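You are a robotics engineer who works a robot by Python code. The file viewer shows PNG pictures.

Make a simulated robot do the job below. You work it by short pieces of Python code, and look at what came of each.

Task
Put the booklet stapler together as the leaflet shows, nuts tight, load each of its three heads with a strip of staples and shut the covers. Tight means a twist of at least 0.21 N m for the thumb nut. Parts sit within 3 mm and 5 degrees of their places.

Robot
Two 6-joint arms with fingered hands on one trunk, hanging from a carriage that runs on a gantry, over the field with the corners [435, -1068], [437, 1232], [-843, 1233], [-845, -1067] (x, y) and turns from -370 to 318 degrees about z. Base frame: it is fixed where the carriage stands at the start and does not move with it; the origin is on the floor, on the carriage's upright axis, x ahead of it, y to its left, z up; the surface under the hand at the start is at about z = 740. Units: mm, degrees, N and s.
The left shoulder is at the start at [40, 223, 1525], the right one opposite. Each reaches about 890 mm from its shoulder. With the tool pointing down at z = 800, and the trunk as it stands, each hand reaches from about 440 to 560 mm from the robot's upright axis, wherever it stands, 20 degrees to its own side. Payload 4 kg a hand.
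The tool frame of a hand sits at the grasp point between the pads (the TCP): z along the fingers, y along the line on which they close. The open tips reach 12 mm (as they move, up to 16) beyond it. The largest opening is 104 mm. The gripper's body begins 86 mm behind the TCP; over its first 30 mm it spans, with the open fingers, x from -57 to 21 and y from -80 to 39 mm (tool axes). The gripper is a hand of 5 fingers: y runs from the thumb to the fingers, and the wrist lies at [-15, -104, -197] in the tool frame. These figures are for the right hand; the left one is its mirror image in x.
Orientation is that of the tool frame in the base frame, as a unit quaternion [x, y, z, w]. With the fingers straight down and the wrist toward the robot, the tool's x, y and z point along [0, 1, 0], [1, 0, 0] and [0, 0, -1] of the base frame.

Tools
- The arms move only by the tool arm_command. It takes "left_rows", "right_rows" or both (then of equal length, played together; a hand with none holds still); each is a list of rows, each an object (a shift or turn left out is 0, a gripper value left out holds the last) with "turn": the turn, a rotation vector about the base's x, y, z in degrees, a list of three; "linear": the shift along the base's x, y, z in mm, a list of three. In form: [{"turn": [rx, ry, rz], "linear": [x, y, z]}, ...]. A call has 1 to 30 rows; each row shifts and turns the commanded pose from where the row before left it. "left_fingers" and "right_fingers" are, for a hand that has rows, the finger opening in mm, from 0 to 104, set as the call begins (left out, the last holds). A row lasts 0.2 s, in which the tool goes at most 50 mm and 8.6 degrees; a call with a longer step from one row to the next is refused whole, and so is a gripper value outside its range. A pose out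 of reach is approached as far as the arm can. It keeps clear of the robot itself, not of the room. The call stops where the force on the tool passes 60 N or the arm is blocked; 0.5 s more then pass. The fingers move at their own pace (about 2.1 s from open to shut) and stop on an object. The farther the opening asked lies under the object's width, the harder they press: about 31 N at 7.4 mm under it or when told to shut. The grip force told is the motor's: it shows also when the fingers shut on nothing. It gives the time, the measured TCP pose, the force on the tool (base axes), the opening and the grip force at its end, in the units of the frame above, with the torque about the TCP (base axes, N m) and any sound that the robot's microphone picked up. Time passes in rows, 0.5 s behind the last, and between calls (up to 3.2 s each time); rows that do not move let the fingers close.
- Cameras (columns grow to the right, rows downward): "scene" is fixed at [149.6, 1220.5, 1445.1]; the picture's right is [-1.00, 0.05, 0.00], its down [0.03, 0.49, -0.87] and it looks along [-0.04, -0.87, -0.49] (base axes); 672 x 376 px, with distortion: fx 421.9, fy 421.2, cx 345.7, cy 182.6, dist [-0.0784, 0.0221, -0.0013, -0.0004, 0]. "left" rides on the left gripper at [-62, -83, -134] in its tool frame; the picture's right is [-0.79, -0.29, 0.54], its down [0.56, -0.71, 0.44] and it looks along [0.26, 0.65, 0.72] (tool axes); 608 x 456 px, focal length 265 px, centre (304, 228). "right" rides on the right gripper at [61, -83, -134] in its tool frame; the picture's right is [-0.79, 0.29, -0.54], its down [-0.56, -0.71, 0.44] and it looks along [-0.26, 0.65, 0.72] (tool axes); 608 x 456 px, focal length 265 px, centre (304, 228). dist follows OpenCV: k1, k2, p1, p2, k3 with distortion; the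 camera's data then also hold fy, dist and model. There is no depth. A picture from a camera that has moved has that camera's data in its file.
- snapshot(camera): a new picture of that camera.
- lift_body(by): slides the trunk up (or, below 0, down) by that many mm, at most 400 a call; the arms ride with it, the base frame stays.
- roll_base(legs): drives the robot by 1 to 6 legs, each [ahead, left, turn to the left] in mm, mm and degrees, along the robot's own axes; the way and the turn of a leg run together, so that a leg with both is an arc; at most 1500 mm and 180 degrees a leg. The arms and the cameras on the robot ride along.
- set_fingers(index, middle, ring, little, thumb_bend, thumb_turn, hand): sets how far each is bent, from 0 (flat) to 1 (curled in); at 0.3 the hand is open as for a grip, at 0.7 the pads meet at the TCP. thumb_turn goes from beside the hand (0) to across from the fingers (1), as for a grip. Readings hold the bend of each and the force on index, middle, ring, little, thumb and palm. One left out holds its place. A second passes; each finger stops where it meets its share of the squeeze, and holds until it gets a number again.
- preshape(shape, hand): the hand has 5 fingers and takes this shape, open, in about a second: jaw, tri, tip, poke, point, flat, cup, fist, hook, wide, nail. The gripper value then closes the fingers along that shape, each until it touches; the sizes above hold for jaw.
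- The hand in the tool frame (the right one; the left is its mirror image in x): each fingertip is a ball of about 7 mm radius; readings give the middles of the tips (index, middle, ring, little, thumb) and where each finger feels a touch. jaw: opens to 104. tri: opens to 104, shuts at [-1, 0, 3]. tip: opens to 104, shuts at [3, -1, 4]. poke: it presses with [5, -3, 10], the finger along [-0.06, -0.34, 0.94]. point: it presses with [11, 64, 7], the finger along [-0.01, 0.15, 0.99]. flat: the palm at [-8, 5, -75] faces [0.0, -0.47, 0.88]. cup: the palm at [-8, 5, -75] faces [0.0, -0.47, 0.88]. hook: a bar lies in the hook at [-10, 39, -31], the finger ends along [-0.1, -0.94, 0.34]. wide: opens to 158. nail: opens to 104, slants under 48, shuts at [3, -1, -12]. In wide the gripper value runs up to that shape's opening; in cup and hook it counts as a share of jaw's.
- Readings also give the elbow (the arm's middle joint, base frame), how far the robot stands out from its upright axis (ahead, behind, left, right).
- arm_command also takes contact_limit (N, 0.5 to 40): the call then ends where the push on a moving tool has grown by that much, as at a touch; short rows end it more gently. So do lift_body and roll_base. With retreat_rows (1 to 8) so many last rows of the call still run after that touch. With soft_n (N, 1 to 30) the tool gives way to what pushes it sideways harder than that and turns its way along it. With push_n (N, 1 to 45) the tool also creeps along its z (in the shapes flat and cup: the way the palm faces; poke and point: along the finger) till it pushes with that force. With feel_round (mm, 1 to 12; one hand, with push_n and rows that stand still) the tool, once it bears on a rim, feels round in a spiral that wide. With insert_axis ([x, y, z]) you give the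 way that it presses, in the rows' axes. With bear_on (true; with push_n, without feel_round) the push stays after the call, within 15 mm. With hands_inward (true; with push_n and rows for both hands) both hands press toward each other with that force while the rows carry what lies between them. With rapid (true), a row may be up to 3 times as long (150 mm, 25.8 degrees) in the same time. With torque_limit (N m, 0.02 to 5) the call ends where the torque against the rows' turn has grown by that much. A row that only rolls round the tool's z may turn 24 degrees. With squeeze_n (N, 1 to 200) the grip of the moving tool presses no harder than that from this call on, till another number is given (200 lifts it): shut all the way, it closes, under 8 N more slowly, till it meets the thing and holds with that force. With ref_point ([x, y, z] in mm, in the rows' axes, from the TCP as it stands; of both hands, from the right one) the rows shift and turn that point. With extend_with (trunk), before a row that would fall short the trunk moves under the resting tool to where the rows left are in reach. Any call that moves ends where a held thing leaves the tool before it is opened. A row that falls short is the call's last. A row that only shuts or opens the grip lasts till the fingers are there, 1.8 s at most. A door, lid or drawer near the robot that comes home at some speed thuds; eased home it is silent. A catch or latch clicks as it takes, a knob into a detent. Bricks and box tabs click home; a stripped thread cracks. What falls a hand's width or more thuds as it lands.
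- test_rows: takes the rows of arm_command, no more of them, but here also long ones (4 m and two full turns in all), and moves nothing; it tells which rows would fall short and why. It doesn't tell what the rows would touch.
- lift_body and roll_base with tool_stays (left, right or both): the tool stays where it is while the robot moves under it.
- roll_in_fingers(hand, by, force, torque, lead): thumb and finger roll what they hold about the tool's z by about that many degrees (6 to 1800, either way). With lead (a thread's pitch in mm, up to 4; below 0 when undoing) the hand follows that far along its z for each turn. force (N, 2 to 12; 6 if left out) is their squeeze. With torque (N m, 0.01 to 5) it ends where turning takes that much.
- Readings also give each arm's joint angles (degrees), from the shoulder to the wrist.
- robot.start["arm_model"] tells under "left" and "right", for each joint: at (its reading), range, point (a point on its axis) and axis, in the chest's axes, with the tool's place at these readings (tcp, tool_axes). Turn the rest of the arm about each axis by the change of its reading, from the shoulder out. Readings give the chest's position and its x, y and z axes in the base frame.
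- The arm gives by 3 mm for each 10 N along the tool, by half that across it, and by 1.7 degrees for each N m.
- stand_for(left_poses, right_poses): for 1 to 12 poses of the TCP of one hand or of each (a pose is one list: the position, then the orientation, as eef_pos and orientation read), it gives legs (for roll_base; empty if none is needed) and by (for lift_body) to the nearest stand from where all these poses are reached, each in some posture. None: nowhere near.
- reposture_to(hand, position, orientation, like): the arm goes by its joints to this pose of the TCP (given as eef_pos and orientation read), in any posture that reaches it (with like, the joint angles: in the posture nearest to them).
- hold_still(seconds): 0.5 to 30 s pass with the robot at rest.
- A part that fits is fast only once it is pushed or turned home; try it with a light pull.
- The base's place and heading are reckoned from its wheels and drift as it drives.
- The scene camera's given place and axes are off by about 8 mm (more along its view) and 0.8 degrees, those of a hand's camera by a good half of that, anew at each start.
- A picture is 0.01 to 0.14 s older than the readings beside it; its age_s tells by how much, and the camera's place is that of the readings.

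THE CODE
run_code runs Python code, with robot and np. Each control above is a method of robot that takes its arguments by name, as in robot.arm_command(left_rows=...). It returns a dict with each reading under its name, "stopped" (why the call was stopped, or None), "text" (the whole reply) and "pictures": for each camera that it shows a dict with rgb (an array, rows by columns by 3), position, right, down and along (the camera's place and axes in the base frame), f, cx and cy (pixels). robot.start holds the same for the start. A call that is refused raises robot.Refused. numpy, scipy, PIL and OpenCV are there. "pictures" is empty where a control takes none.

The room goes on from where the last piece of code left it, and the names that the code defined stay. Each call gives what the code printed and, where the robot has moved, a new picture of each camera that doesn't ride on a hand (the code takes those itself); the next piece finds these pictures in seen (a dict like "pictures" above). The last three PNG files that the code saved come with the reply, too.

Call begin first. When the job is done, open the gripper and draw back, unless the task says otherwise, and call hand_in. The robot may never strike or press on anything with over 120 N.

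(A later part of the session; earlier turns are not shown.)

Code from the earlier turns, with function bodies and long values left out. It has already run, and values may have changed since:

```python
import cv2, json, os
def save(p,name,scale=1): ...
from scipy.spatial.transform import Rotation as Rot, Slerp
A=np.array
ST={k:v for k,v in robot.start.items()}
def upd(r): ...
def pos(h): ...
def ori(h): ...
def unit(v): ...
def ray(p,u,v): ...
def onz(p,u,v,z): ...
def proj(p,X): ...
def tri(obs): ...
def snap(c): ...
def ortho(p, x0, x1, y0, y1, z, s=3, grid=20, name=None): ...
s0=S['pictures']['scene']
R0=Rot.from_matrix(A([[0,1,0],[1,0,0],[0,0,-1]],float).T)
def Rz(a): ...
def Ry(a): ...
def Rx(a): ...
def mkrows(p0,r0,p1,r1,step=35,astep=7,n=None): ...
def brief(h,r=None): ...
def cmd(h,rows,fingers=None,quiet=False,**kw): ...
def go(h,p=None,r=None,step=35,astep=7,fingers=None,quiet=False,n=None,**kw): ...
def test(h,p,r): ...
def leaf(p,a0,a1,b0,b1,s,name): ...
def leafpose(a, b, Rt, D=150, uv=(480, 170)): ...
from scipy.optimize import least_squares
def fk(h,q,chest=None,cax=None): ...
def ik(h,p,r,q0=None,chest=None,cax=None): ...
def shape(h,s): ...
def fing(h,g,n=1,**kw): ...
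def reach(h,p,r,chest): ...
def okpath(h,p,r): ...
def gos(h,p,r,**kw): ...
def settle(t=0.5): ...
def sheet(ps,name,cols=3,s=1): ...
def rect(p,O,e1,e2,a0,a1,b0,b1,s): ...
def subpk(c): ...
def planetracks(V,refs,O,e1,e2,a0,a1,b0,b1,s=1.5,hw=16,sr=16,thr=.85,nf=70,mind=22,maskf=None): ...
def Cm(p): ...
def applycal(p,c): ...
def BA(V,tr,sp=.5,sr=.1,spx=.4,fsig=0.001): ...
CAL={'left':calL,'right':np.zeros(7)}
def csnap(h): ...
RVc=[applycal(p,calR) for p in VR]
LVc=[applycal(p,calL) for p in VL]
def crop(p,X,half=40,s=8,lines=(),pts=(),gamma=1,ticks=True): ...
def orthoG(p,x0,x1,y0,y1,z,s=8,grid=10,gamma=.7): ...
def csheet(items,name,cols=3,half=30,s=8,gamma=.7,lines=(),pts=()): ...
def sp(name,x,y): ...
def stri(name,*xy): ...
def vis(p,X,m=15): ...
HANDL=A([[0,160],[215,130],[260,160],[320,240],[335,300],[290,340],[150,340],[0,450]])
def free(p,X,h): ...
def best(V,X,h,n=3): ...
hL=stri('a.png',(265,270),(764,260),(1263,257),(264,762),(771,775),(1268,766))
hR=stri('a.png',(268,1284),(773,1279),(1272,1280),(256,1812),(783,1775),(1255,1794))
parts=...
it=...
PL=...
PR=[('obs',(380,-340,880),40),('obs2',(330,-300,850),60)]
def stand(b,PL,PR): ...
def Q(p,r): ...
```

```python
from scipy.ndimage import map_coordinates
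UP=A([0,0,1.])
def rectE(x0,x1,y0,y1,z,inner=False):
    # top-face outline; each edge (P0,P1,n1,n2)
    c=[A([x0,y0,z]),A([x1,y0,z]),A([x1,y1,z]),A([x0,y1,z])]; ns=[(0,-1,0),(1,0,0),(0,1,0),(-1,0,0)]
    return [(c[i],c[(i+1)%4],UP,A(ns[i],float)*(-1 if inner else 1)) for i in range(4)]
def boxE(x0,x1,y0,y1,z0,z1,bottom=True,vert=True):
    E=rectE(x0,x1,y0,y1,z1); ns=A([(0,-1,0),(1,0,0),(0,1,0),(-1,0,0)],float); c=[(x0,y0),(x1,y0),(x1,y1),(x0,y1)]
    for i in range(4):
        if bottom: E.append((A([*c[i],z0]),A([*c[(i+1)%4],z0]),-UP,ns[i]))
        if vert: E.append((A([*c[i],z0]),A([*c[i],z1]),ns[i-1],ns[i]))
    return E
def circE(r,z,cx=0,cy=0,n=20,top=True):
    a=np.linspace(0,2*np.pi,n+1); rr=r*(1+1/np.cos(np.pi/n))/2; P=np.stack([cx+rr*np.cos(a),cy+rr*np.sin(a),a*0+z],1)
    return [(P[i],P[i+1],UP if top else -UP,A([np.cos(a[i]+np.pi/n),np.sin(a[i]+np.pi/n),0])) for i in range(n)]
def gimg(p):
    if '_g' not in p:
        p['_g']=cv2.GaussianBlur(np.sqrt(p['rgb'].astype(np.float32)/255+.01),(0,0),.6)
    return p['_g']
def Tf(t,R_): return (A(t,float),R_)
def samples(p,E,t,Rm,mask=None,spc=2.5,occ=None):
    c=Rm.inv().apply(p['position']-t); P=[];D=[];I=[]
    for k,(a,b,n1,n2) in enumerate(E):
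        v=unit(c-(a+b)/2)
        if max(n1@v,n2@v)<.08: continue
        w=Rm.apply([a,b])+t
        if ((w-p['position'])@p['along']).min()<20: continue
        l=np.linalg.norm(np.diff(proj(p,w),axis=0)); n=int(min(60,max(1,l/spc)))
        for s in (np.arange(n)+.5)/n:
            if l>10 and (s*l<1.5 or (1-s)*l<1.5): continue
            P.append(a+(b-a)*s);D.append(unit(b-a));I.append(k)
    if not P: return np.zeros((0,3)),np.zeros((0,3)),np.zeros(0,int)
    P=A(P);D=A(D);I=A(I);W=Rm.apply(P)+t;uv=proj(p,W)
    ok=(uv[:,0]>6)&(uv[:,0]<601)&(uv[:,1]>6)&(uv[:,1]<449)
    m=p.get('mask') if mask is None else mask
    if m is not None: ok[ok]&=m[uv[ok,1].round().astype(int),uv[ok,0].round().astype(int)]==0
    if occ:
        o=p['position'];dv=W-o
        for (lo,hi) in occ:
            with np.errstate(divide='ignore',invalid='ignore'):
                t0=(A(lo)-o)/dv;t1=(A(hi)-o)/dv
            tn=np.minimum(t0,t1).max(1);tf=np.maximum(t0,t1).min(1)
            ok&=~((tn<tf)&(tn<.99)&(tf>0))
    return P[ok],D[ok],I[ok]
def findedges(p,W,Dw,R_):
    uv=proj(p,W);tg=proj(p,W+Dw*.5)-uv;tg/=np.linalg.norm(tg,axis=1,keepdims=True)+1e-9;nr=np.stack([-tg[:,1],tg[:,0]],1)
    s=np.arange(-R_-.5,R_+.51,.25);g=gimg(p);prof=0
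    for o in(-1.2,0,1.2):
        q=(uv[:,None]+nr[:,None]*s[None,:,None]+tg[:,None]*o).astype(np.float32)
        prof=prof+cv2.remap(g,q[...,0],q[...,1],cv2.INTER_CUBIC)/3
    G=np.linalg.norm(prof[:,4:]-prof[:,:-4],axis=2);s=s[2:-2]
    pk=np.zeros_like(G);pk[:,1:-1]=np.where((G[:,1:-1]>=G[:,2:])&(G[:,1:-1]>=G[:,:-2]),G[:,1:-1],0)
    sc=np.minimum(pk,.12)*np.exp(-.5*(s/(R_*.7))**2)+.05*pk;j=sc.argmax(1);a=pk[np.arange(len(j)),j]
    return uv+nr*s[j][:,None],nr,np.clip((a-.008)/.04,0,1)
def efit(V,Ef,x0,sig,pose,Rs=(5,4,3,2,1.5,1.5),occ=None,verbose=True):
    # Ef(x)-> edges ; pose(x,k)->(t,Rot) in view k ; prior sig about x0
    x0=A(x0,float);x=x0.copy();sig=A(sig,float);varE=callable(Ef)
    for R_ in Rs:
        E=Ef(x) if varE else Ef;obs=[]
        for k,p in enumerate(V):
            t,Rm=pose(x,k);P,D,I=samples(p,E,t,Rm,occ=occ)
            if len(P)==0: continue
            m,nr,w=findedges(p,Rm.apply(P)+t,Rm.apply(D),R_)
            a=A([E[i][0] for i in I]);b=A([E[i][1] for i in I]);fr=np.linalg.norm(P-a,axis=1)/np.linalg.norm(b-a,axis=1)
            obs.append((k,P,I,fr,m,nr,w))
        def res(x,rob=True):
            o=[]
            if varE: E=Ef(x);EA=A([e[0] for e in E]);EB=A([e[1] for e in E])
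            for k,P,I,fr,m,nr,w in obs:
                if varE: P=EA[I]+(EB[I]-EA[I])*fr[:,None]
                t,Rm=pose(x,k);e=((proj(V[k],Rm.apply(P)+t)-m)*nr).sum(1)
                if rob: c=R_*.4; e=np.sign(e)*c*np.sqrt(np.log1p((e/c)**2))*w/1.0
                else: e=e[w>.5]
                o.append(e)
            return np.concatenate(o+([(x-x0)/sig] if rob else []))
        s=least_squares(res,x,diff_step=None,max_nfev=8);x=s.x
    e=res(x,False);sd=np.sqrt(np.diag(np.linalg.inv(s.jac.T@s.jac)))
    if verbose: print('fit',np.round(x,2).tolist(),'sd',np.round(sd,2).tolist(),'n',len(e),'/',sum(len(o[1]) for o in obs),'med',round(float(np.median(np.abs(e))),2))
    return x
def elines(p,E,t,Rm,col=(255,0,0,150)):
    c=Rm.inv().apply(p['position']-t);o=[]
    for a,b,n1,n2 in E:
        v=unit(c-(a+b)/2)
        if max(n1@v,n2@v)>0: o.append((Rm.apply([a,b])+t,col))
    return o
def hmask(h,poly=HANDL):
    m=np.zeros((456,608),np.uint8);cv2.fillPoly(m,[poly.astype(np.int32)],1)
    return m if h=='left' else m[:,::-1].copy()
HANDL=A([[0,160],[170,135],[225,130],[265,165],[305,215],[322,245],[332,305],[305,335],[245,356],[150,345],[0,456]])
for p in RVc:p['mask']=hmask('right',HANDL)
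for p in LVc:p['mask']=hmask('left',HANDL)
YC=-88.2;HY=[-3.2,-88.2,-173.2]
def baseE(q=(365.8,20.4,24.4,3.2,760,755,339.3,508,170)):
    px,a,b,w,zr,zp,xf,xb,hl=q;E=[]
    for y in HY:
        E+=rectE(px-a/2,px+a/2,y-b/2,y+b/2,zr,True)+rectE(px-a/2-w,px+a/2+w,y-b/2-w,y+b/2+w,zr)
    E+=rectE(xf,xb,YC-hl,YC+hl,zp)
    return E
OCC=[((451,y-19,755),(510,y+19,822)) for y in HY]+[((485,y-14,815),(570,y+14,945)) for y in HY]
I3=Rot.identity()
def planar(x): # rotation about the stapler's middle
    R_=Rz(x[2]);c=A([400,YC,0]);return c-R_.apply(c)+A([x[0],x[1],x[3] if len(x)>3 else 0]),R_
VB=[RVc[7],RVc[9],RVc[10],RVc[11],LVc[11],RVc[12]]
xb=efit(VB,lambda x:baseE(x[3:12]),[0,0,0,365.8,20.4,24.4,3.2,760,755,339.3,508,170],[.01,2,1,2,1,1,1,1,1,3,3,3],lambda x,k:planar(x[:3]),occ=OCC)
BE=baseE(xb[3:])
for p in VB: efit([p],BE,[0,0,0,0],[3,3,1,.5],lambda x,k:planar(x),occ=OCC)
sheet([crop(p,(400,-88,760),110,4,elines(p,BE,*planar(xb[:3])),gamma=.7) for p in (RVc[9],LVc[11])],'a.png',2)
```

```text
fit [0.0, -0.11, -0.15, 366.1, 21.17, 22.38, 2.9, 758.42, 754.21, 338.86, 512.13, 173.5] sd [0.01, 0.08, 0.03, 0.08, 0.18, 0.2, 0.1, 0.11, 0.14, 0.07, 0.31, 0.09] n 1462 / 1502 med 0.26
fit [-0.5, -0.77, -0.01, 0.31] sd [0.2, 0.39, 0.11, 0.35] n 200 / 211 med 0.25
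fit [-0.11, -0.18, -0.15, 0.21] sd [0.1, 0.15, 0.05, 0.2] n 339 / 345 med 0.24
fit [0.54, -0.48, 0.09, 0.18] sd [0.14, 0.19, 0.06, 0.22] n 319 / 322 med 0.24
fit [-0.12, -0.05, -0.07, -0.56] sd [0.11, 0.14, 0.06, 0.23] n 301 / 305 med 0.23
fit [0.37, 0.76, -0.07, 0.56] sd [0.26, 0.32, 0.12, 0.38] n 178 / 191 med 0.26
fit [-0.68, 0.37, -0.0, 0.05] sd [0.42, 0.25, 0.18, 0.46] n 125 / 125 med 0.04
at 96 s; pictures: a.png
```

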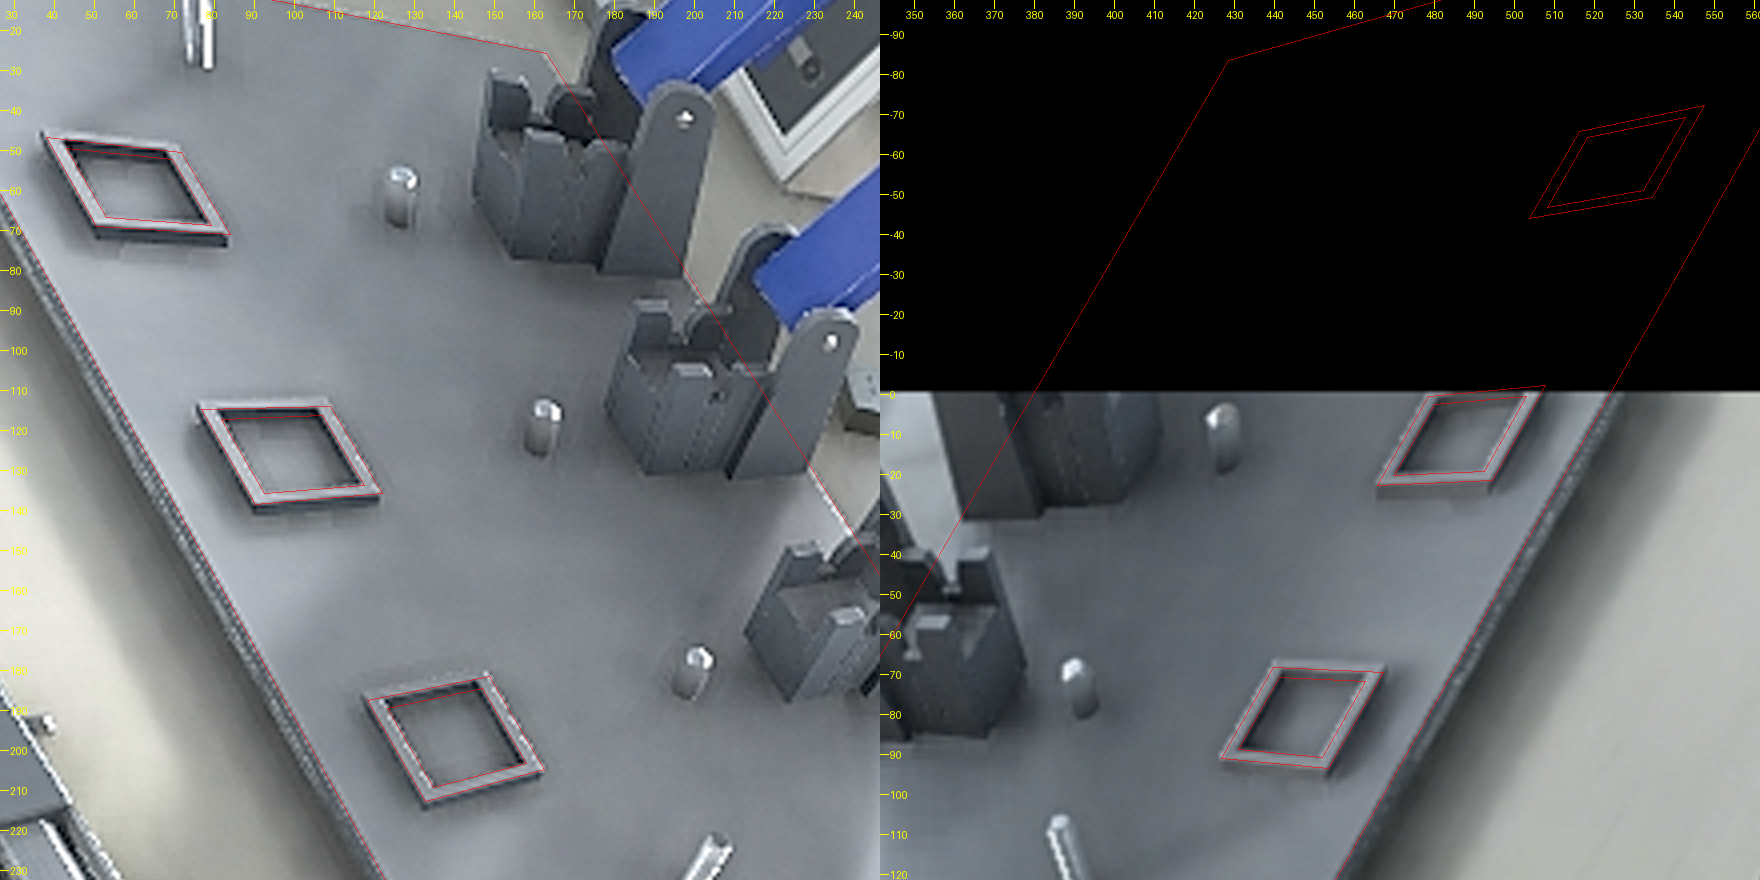

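```python
def pol(E,s=1): return [tuple(e[:4])+(s,) for e in E]
def samples(p,E,t,Rm,mask=None,spc=2.5,occ=None,_old=samples):
    return _old(p,[e[:4] for e in E],t,Rm,mask,spc,occ)
def findedges(p,W,Dw,R_,N2=None,PO=None):
    uv=proj(p,W);tg=proj(p,W+Dw*.5)-uv;tg/=np.linalg.norm(tg,axis=1,keepdims=True)+1e-9;nr=np.stack([-tg[:,1],tg[:,0]],1)
    sg=np.sign(((proj(p,W+N2*.5)-uv)*nr).sum(1));sg[sg==0]=1;nr=nr*sg[:,None]
    s=np.arange(-R_-.5,R_+.51,.25);g=gimg(p);prof=0
    for o in(-1.2,0,1.2):
        q=(uv[:,None]+nr[:,None]*s[None,:,None]+tg[:,None]*o).astype(np.float32)
        prof=prof+cv2.remap(g,q[...,0],q[...,1],cv2.INTER_CUBIC)/3
    dG=prof[:,4:]-prof[:,:-4];G=np.linalg.norm(dG,axis=2);s=s[2:-2]
    Gs=-dG.sum(2)/1.73
    G=np.where(PO[:,None]==0,G,np.maximum(0,Gs*PO[:,None]))
    if (PO==2).any(): G=np.where(PO[:,None]==2,np.maximum(0,-(dG[...,0]-dG[...,2])),G)
    pk=np.zeros_like(G);pk[:,1:-1]=np.where((G[:,1:-1]>=G[:,2:])&(G[:,1:-1]>=G[:,:-2]),G[:,1:-1],0)
    sc=np.minimum(pk,.12)*np.exp(-.5*(s/(R_*.7))**2)+.05*pk;j=sc.argmax(1);a=pk[np.arange(len(j)),j]
    return uv+nr*s[j][:,None],nr,np.clip((a-.008)/.04,0,1)
def efit(V,Ef,x0,sig,pose,Rs=(5,4,3,2,1.5,1.5),occ=None,verbose=True):
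    x0=A(x0,float);x=x0.copy();sig=A(sig,float);varE=callable(Ef)
    for R_ in Rs:
        E=Ef(x) if varE else Ef;obs=[]
        for k,p in enumerate(V):
            t,Rm=pose(x,k);P,D,I=samples(p,E,t,Rm,occ=occ)
            if len(P)==0: continue
            N2=A([E[i][3] for i in I],float);PO=A([E[i][4] if len(E[i])>4 else 0 for i in I])
            m,nr,w=findedges(p,Rm.apply(P)+t,Rm.apply(D),R_,Rm.apply(N2),PO)
            a=A([E[i][0] for i in I]);b=A([E[i][1] for i in I]);fr=np.linalg.norm(P-a,axis=1)/np.linalg.norm(b-a,axis=1)
            obs.append((k,P,I,fr,m,nr,w))
        def res(x,rob=True):
            o=[]
            if varE: E=Ef(x);EA=A([e[0] for e in E]);EB=A([e[1] for e in E])
            for k,P,I,fr,m,nr,w in obs:
                if varE: P=EA[I]+(EB[I]-EA[I])*fr[:,None]
                t,Rm=pose(x,k);e=((proj(V[k],Rm.apply(P)+t)-m)*nr).sum(1)
                if rob: c=R_*.4; e=np.sign(e)*c*np.sqrt(np.log1p((e/c)**2))*w/1.0
                else: e=e[w>.5]
                o.append(e)
            return np.concatenate(o+([(x-x0)/sig] if rob else []))
        s=least_squares(res,x,max_nfev=8);x=s.x
    e=res(x,False) if obs else A([9.]);sd=np.sqrt(np.diag(np.linalg.inv(s.jac.T@s.jac)))
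    efit.sd=sd; efit.n=len(e); efit.med=float(np.median(np.abs(e))) if len(e) else 9
    if verbose: print('fit',np.round(x,2).tolist(),'sd',np.round(sd,2).tolist(),'n',len(e),'/',sum(len(o[1]) for o in obs),'med',round(efit.med,2))
    return x
def elines(p,E,t,Rm,col=(255,0,0,150)):
    c=Rm.inv().apply(p['position']-t);o=[]
    for e in E:
        a,b,n1,n2=e[:4];v=unit(c-(a+b)/2)
        if max(n1@v,n2@v)>0: o.append((Rm.apply([a,b])+t,col))
    return o
def baseE(q):
    px,a,b,w,zr,zp,xf,xb,hl=q;E=[]
    for y in HY:
        E+=pol(rectE(px-a/2,px+a/2,y-b/2,y+b/2,zr,True)+rectE(px-a/2-w,px+a/2+w,y-b/2-w,y+b/2+w,zr))
    r=rectE(xf,xb,YC-hl,YC+hl,zp)
    return E+pol([r[3]])+[r[0],r[2]]
xb=efit(VB,lambda x:baseE(x[3:12]),[0,0,0,365.8,20.4,24.4,3.2,760,755,339.3,512,173],[.01,2,1,2,1,1,1,1,1,3,.01,3],lambda x,k:planar(x[:3]),occ=OCC,Rs=(3,2,2,1.5,1.5))
BE=baseE(xb[3:])
for p in VB: efit([p],BE,[0,0,0,0],[3,3,1,.5],lambda x,k:planar(x),occ=OCC)
sheet([crop(p,X,70,6,elines(p,BE,*planar(xb[:3])),gamma=.7) for p,X in ((RVc[9],(380,-120,760)),(LVc[11],(380,30,760)))],'a.png',2)
```

```text
fit [-0.0, 0.14, -0.15, 365.68, 20.85, 24.78, 3.03, 759.72, 753.94, 338.92, 512.0, 173.65] sd [0.01, 0.07, 0.03, 0.07, 0.16, 0.17, 0.09, 0.1, 0.13, 0.07, 0.01, 0.08] n 1478 / 1486 med 0.25
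fit [-0.48, -0.5, 0.03, 0.21] sd [0.19, 0.41, 0.11, 0.37] n 205 / 205 med 0.25
fit [-0.09, 0.21, -0.15, 0.1] sd [0.1, 0.16, 0.05, 0.2] n 342 / 343 med 0.24
fit [0.55, 0.19, 0.08, -0.15] sd [0.13, 0.17, 0.06, 0.21] n 324 / 324 med 0.24
fit [-0.09, 0.36, -0.1, -0.44] sd [0.1, 0.12, 0.06, 0.22] n 310 / 313 med 0.24
fit [0.36, 0.39, -0.08, 0.37] sd [0.27, 0.33, 0.12, 0.39] n 181 / 181 med 0.25
fit [-0.47, 0.82, -0.15, 0.1] sd [0.43, 0.26, 0.19, 0.48] n 113 / 114 med 0.03
at 96 s; pictures: a.png
```

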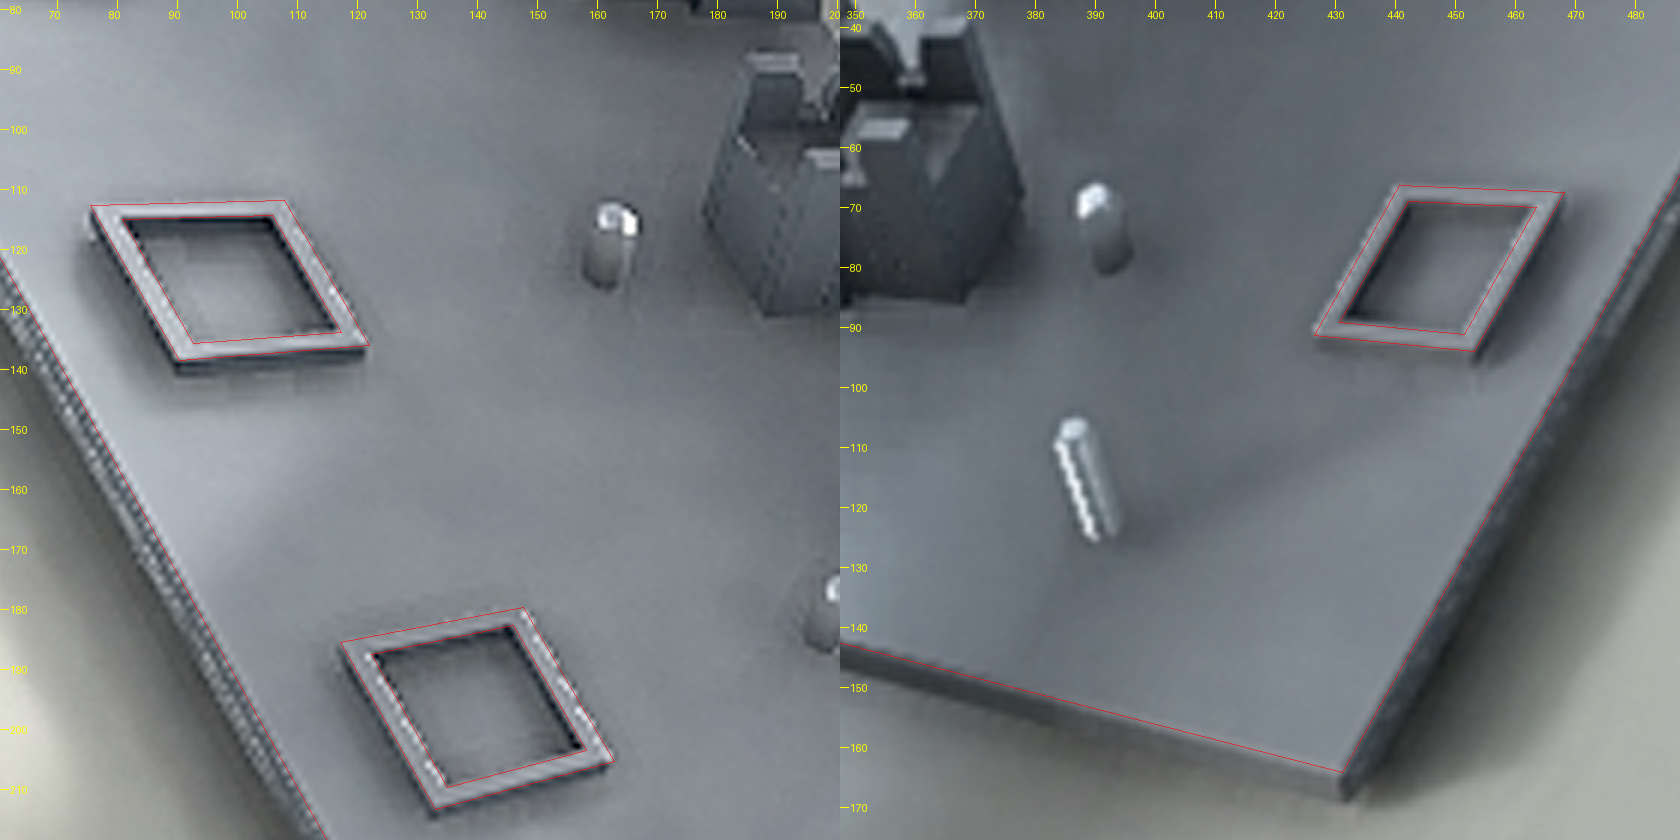

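```python
def onT(x,k=None): return A([x[0],x[1],x[2]]),Rz(x[3])   # origin = centre of top face
def barE(L=308,W=20,H=12,hd=280,r=3.3):
    return boxE(-W/2,W/2,-L/2,L/2,-H,0,False,False)+pol(circE(r,0,0,hd/2,12)+circE(r,0,0,-hd/2,12),-1)
xbar=efit(LVc[:8]+[LVc[9],LVc[10],LVc[12]],lambda x:barE(x[4],x[5],12,x[6],x[7]),[562.5,253.3,754,-1.05,308,20,279,3.3],[3,3,3,1,3,2,3,1],onT,Rs=(3,2,2,1.5))
def bx(a,b,h): return boxE(-a/2,a/2,-b/2,b/2,-h,0)
def topE(a,b): return rectE(-a/2,a/2,-b/2,b/2,0)
def init_rect(cs):
    c=A(cs).mean(0); d=(A(cs[1])-cs[0]+A(cs[2])-cs[3])/2; e=(A(cs[3])-cs[0]+A(cs[2])-cs[1])/2
    return [*c,np.degrees(np.arctan2(d[1],d[0])),np.linalg.norm(d),np.linalg.norm(e)]
nut1=stri('b.png',(168,308),(668,322),(1084,322),(1518,288));nut2=stri('b.png',(187,733),(629,711),(1108,717),(1575,708))
print('anv1')
c=[stri('b.png',(253,1080),(660,1082),(1138,1072),(1594,1094)),stri('b.png',(274,1243),(830,1190),(1222,1254),(1636,1250)),stri('b.png',(110,1258),(665,1280),(1028,1252),(1438,1266)),stri('b.png',(97,1107),(507,1163),(958,1078),(1408,1114))]
a1=init_rect(c);print(np.round(a1,1));stri('b.png',(285,1280),(835,1243),(1198,1294),(1630,1290))
print('anv2')
c=[stri('b.png',(196,1460),(637,1490),(1057,1464),(1512,1537)),stri('b.png',(350,1648),(750,1605),(1268,1655),(1670,1563)),stri('b.png',(193,1740),(630,1695),(1100,1750),(1603,1675)),stri('b.png',(50,1557),(524,1580),(1448,1645))]
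a2=init_rect(c);print(np.round(a2,1))
print('springs')
s1=stri('c.png',(208,232),(676,238),(1095,248));s2=stri('c.png',(182,692),(636,688),(1055,678),(1494,684));s3=stri('c.png',(166,1155),(648,1170),(1140,1140))
print('pushers')
c=[stri('d.png',(152,190),(585,235),(1042,252),(1505,242)),stri('d.png',(280,186),(730,150),(1143,178),(1614,170)),stri('d.png',(275,277),(766,262),(1188,268),(1652,230)),stri('d.png',(146,278),(617,353),(1083,343),(1546,301))];p1=init_rect(c);print(np.round(p1,1))
stri('d.png',(353,326),(820,303),(1310,278),(1694,283))
c=[stri('d.png',(112,663),(595,685),(1033,657),(1490,700)),stri('d.png',(222,542),(640,545),(1154,535),(1532,551)),stri('d.png',(311,600),(725,574),(1254,620),(1597,594)),stri('d.png',(202,728),(686,716),(1127,745),(1558,749))];p2=init_rect(c);print(np.round(p2,1))
c=[stri('d.png',(102,1246),(980,1247)),stri('d.png',(173,1113),(599,1085),(1073,1103)),stri('d.png',(265,1147),(701,1177),(1211,1120)),stri('d.png',(190,1283),(495,1288),(1110,1263))];p3=init_rect(c);print(np.round(p3,1))
```

```text
fit [563.85, 252.18, 752.1, -0.86, 310.61, 20.64, 280.38, 2.84] sd [0.15, 0.14, 0.21, 0.03, 0.5, 0.1, 0.39, 0.12] n 1249 / 1317 med 0.43
[321.8 458.9 758.8] [2.1 1.5 1.4 1. ]
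[347.5 228.1 758. ] [0.7 1.5 0.2 0.8]
anv1
[497.8 152.5 755.8] [0.5 0.4 1.1 1.6]
[478.1 163.4 753.5] [0.4 0.5 0.7 1. ]
[487.9 180.7 753.6] [0.5 0.4 0.6 1.3]
[507.5 169.8 756. ] [0.5 0.9 0.6 1.6]
[492.8 166.6 754.7 151.   22.6  19.8]
[477.6 163.9 743.3] [0.3 0.9 0.8 1.5]
anv2
[424.5 200.1 756.7] [1.  1.6 0.5 1. ]
[401.4 198.2 755.2] [0.9 1.4 0.2 0.9]
[399.8 217.3 755.8] [1.1 1.4 0.5 0.6]
[422.9 219.4 757.1] [0.7 1.4 0.9]
[ 412.1  208.7  756.2 -175.    23.2   19.3]
springs
[408.3 452.2 765.4] [1.2 1.3 0.1]
[391.2 341.1 766.2] [1.2 1.1 1.9 0.4]
[296.8 228.3 768.1] [1.4 0.7 0.9]
pushers
[510.3 397.5 765.8] [1.1 0.1 1.  0.4]
[510.6 378.1 764.5] [1.  0.4 1.3 0.4]
[498.8 378.3 764.2] [0.8 0.5 1.1 0.4]
[498.1 397.1 766.1] [1.1 0.3 0.8 0.8]
[504.4 387.8 765.1 -88.5  19.2  12. ]
[498.5 378.  741.5] [1.1 0.3 1.1 0.2]
[370.4 396.3 764.7] [2.1 1.3 1.2 0.4]
[375.8 377.6 765.3] [2.1 1.1 1.3 0.4]
[364.3 374.1 765.3] [2.1 0.7 1.6 0.3]
[358.5 392.5 764.3] [2.  1.4 1.  0.4]
[367.3 385.1 764.9 -73.3  19.4  12.3]
[327.4 162.4 764.9] [0.3 0.3]
[328.2 143.4 765.4] [0.6 1.1 0.7]
[316.  143.3 764.8] [0.7 1.3 1.1]
[316.  163.2 765.4] [0.9 1.5 0.9]
[321.9 153.1 765.1 -88.8  19.5  11.8]
at 96 s; pictures: none, as the robot has not moved
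```

```python
TW={'t':np.zeros(3),'R':Rot.identity()}   # world (stapler) frame -> reported frame
def pos(h): return TW['R'].inv().apply(A(ST[h+'_eef_pos'],float)-TW['t'])
def ori(h): return TW['R'].inv()*Rot.from_quat(ST[h+'_orientation'])
def mkrows(p0,r0,p1,r1,step=35,astep=7,n=None):
    d=TW['R'].apply(A(p1,float)-p0); rv=TW['R'].apply(np.degrees((r1*r0.inv()).as_rotvec()))
    if n is None: n=max(1,int(np.ceil(max(np.linalg.norm(d)/step,np.linalg.norm(rv)/astep))))
    return [{'linear':(d/n).tolist(),'turn':(rv/n).tolist()} for i in range(n)]
def moveview(p,t,R_):
    q=dict(p);Ri=R_.inv();q['position']=Ri.apply(p['position']-t)
    for k in('right','down','along'): q[k]=Ri.apply(p[k])
    if 'tcp' in p: q['tcp']=Ri.apply(p['tcp']-t);q['R']=Ri*p['R']
    return q
def csnap(h):
    p=robot.snapshot(camera=h)['pictures'][h]
    q=moveview(applycal(p,CAL[h]),TW['t'],TW['R']);q['tcp']=pos(h);q['R']=ori(h);q['h']=h;q['mask']=hmask(h,HANDL)
    return q
def reloc(V,sig=(10,10,2,.01),Rs=(10,8,6,4,3,2,1.5),x0=(0,0,0,0),E=None):
    x=efit(V,BE if E is None else E,x0,sig,lambda x,k:planar(x),occ=OCC,Rs=Rs);return x
def applyreloc(x):
    t,R_=planar(x);TW['t']=TW['t']+TW['R'].apply(t);TW['R']=TW['R']*R_
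    print('TW',TW['t'],TW['R'].as_euler('zyx',degrees=True))
def drive(a,l,t=0,**kw):
    r=upd(robot.roll_base(legs=[[a,l,t]],**kw));print(r['robot x, y, heading'],r['chest position'],r['stopped']);brief('left');brief('right');return r
def lift(by,**kw):
    r=upd(robot.lift_body(by=by,**kw));print(r['chest position'],r['stopped']);brief('left');brief('right');return r
go('right',[340,-380,1000],Rz(20)*R0)
go('left',[380,420,1000],R0)
drive(0,-290)
lift(-100)
```

```text
right p=[ 341.8 -379.9 1000.9] zyx=[20.  -0.3  0.1] F=[ 0.1 -1.3  0.1] T=[-0.01, -0.03, -0.01] gap=19.9 gf=0.1 ff=[0.0, 0.1, 0.0, 0.0, 0.0, 0.0] t=98.0
left p=[382.1 419.1 998.6] zyx=[ 0.2 -0.1 -0.1] F=[-0.1 -0.4 -0.5] T=[0.02, -0.02, -0.04] gap=21.7 gf=0.1 ff=[0.0, 0.0, 0.0, 0.0, 0.1, 0.0] t=99.2
[1.3, -285.2, -0.3] [-0.1, -289.6, 1424.9] None
left p=[382.8 131.4 998.1] zyx=[ 0.2 -0.1 -0.1] F=[ 0.7  0.7 -0.4] T=[0.04, 0.0, 0.01] gap=21.7 gf=0.0 ff=[0.1, 0.0, 0.0, 0.0, 0.1, 0.0] t=101.5
right p=[ 342.2 -668.7 1000.8] zyx=[20.  -0.3 -0.1] F=[-0.6  0.1 -0.4] T=[-0.01, -0.01, 0.02] gap=19.9 gf=0.1 ff=[0.0, 0.1, 0.0, 0.0, 0.1, 0.0] t=101.5
[-0.1, -288.8, 1324.6] None
left p=[382.8 131.  899.2] zyx=[ 0.2  0.  -0. ] F=[ 0.2 -0.5  1.5] T=[0.02, -0.03, 0.0] gap=21.7 gf=0.1 ff=[0.1, 0.0, 0.1, 0.0, 0.1, 0.1] t=103.2
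right p=[ 341.5 -668.1  900. ] zyx=[20.  -0.3 -0.1] F=[ 0.7  0.5 -0.9] T=[-0.04, -0.04, 0.0] gap=19.9 gf=0.0 ff=[0.0, 0.0, 0.0, 0.0, 0.0, 0.0] t=103.2
at 103 s; pictures: scene
```

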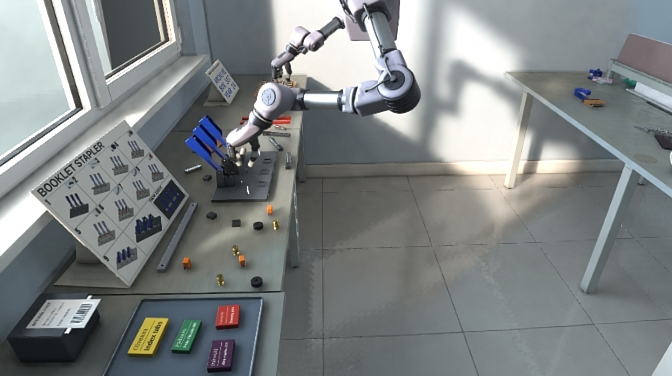

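```python
gos('left',[370,40,870],Rz(-15)*Ry(5)*R0);settle();v1=csnap('left')
gos('left',[380,-60,870],R0);settle();v2=csnap('left')
gos('right',[370,-380,880],Rz(70)*R0);settle();v3=csnap('right')
for v in(v1,v2,v3): x=reloc([v],(10,10,2,.5))
x=reloc([v1,v2,v3])
sheet([crop(v,(304,228),228,2,elines(v,BE,*planar(x)),gamma=.7) for v in(v1,v2)],'a.png',2)
save(v3,'r.png',1.5)
```

```text
left p=[368.9  40.7 869.3] zyx=[-14.9   4.8   1.1] F=[ 0.2  0.  -0.1] T=[0.0, -0.03, 0.0] gap=21.7 gf=0.1 ff=[0.0, 0.1, 0.0, 0.1, 0.0, 0.1] t=105.0
SKIP [380, -60, 870] left hand would fall short: row 10 (row 10: the arm would meet the robot's body; short by 5.0 mm and 1.0 degrees; the last pose is in reach with the trunk moved by -50.0 mm; with extend_with the robot looks for a place from which the rows are in reach)
left fi
SKIP [370, -380, 880] right hand would fall short: row 9, 10 (row 9: the arm would meet the robot's body; short by 22.0 mm and 4.0 degrees; another posture of the arm reaches the last pose; with extend_with the robot looks for a place from which the rows are in reach)
right fingert
fit [0.55, 0.36, -0.14, 0.99] sd [0.1, 0.14, 0.05, 0.22] n 339 / 347 med 0.25
fit [0.58, 0.42, -0.13, 1.07] sd [0.1, 0.13, 0.05, 0.22] n 340 / 348 med 0.25
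fit [0.02, -1.15, 1.09, -0.0] sd [10.0, 0.82, 0.48, 0.5] n 45 / 45 med 0.26
fit [0.86, -0.01, -0.13, 0.0] sd [0.05, 0.07, 0.04, 0.01] n 692 / 736 med 0.25
at 106 s; pictures: scene, a.png, r.png
```

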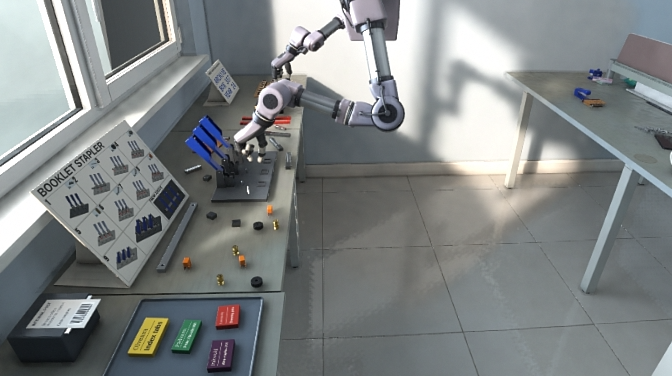

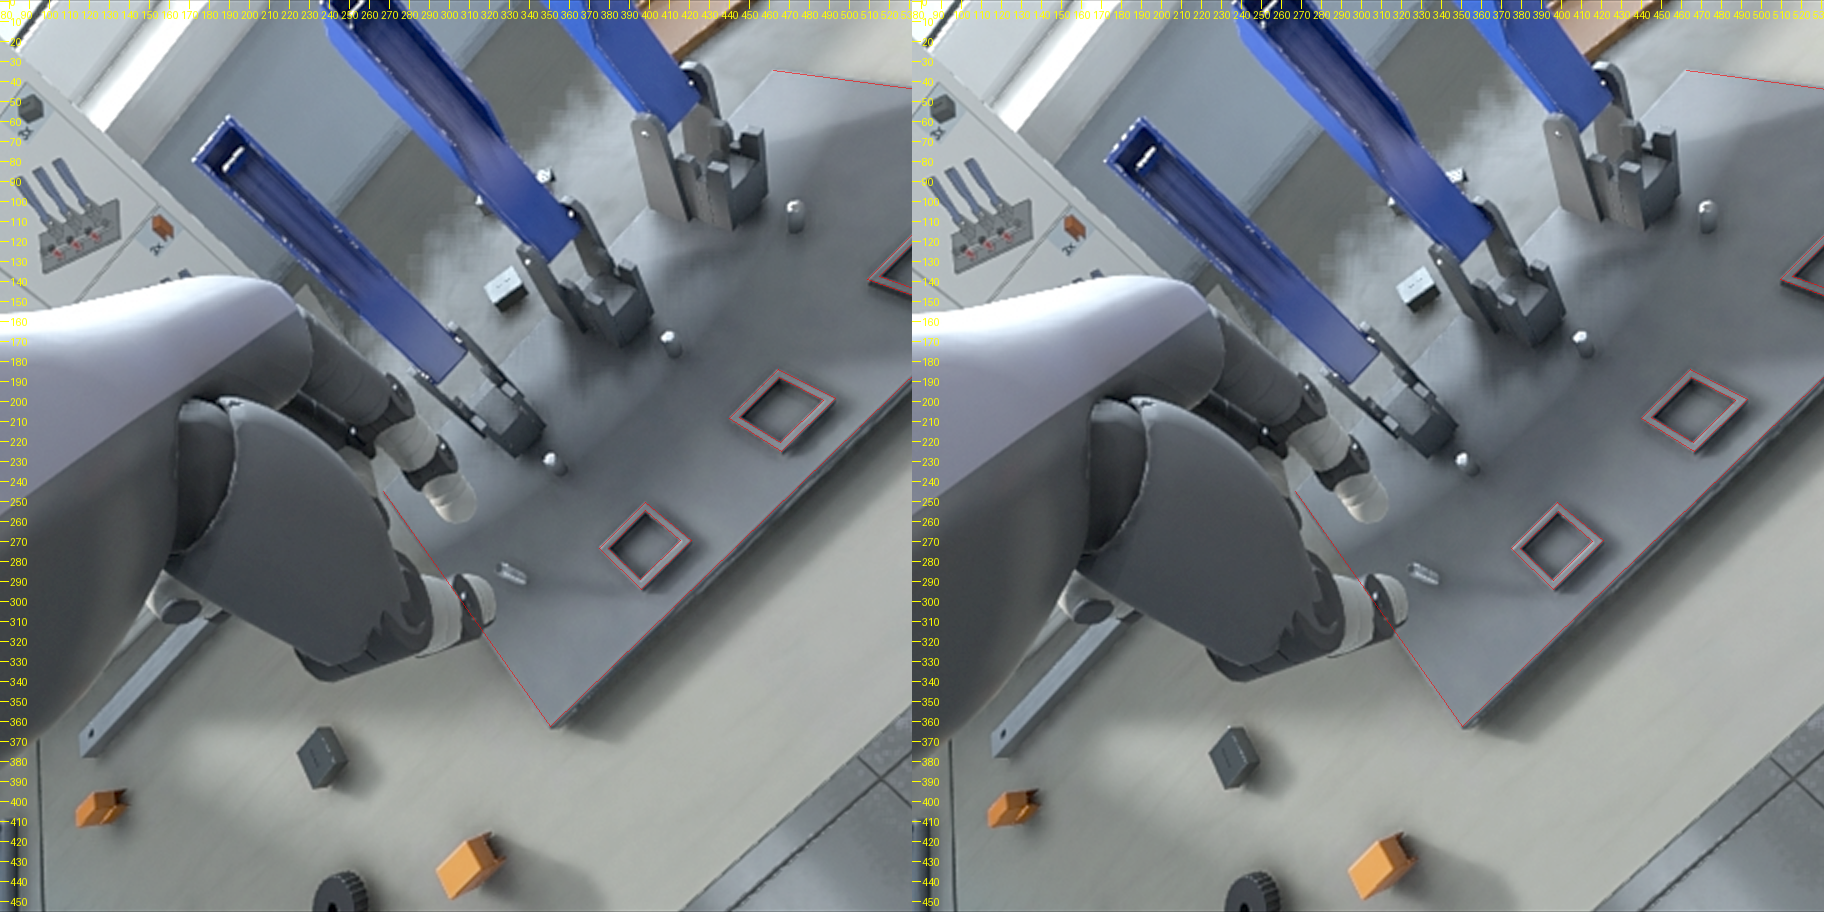

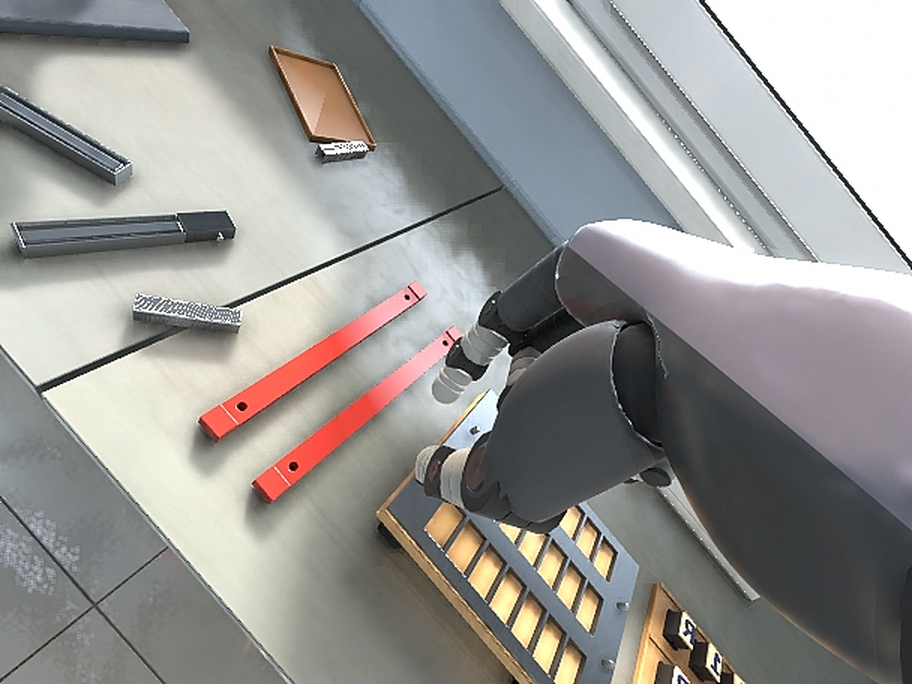

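```python
applyreloc([0.55,0.36,-0.04,0.5])
gos('left',[420,200,880],R0)
drive(0,100)
shape('left','tri');fing('left',38,quiet=True)
Rb=Rz(-0.86)*R0
gos('left',[555,252,830],Rb)
gos('left',[563.8,252.2,790],Rb);settle();v=csnap('left')
BARE=barE(310.4,20.4,12,280,3.0)
x=efit([v],BARE,[563.8,252.2,753.5,-.86],[3,3,1.5,1],onT)
print(ST['left_joint angles'],ST['left_fingertips'])
crop(v,(330,250),228,3,elines(v,BARE,*onT(x)),gamma=.7).save('a.png')
```

```text
TW [0.6 0.6 0.5] [-0.  0. -0.]
left p=[418.9 197.6 878.8] zyx=[ 0.  -0.1  0.1] F=[ 0.3  0.  -0.5] T=[-0.03, 0.0, -0.01] gap=21.7 gf=0.0 ff=[0.1, 0.1, 0.1, 0.0, 0.1, 0.1] t=108.0
[0.2, -187.8, -0.1] [-1.2, -189.7, 1324.8] None
left p=[422.  297.5 878.6] zyx=[-0.1 -0.1  0.2] F=[-0.7  0.7  0. ] T=[-0.02, -0.01, -0.02] gap=21.7 gf=0.0 ff=[0.0, 0.0, 0.0, 0.1, 0.1, 0.0] t=109.5
right p=[ 340.3 -568.9  899.7] zyx=[20.  -0.3 -0.1] F=[-0.1  0.3  0. ] T=[-0.04, -0.01, -0.01] gap=19.9 gf=0.0 ff=[0.0, 0.0, 0.0, 0.1, 0.0, 0.0] t=109.5
left p=[555.6 252.1 832.6] zyx=[-0.7  0.  -0.2] F=[ 0.  -0.3 -0.5] T=[-0.01, -0.05, 0.03] gap=37.6 gf=0.1 ff=[0.0, 0.1, 0.1, 0.0, 0.1, 0.0] t=114.5
left p=[564.9 253.3 788.8] zyx=[-1.3  0.1  0.1] F=[0.4 0.4 0.2] T=[0.0, 0.06, -0.03] gap=37.6 gf=0.0 ff=[0.0, 0.0, 0.0, 0.0, 0.0, 0.0] t=115.4
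fit [561.21, 252.37, 753.23, -3.7] sd [0.64, 2.99, 1.47, 0.08] n 37 / 130 med 0.02
[17.4, 21.7, 0.0, 70.0, 27.0, -52.1, -10.6] [[-7.9, 26.2, 4.4], [9.3, 26.0, 3.8], [25.7, -6.7, -54.4], [41.4, -9.4, -62.1], [0.0, -26.6, 3.0]]
at 116 s; pictures: scene, a.png
```

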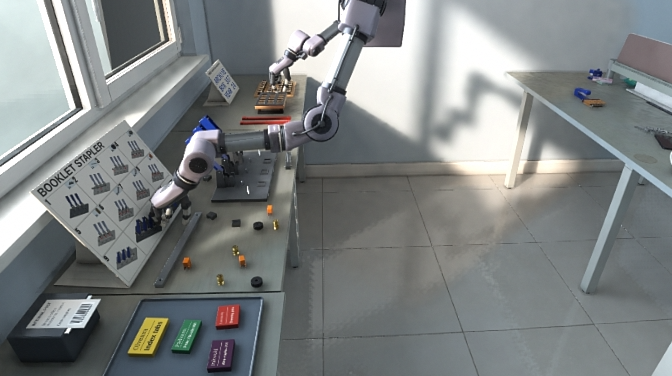

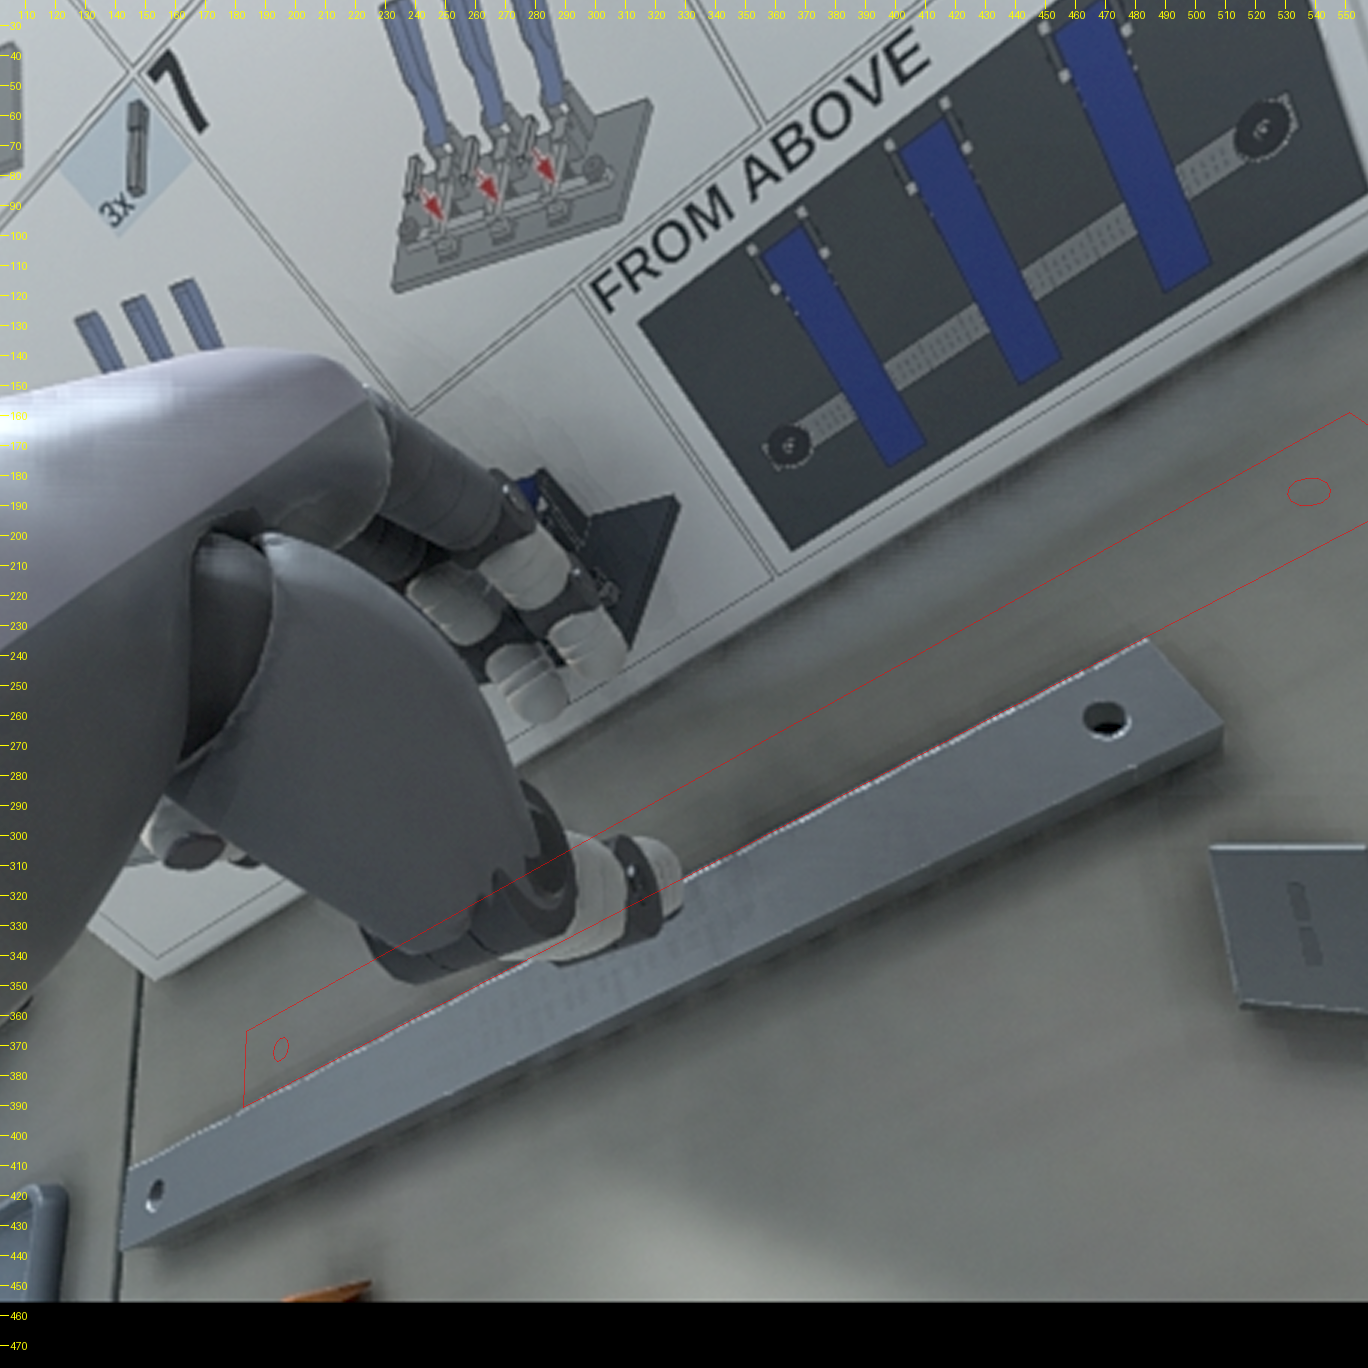

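```python
sn=snap('scene')
sheet([crop(s0,(200,240),70,6,ticks=True),crop(sn,(200,240),70,6)],'a.png',2)
print(v['position'],v['tcp'],v['age_s'])
for u,w in[(470,262),(153,420)]: print(onz(v,u,w,753.5))
print(onz(v,537,330,755.5))
leaf(v,100,430,-10,150,3,'lf.png');
```

```text
[478.6 193.4 920.7] [565.2 253.1 789.1] 0.102
[534.5 166.8 753.5]
[552.6 445.7 753.5]
[492.8 165.6 755.5]
at 116 s; pictures: a.png, lf.png
```

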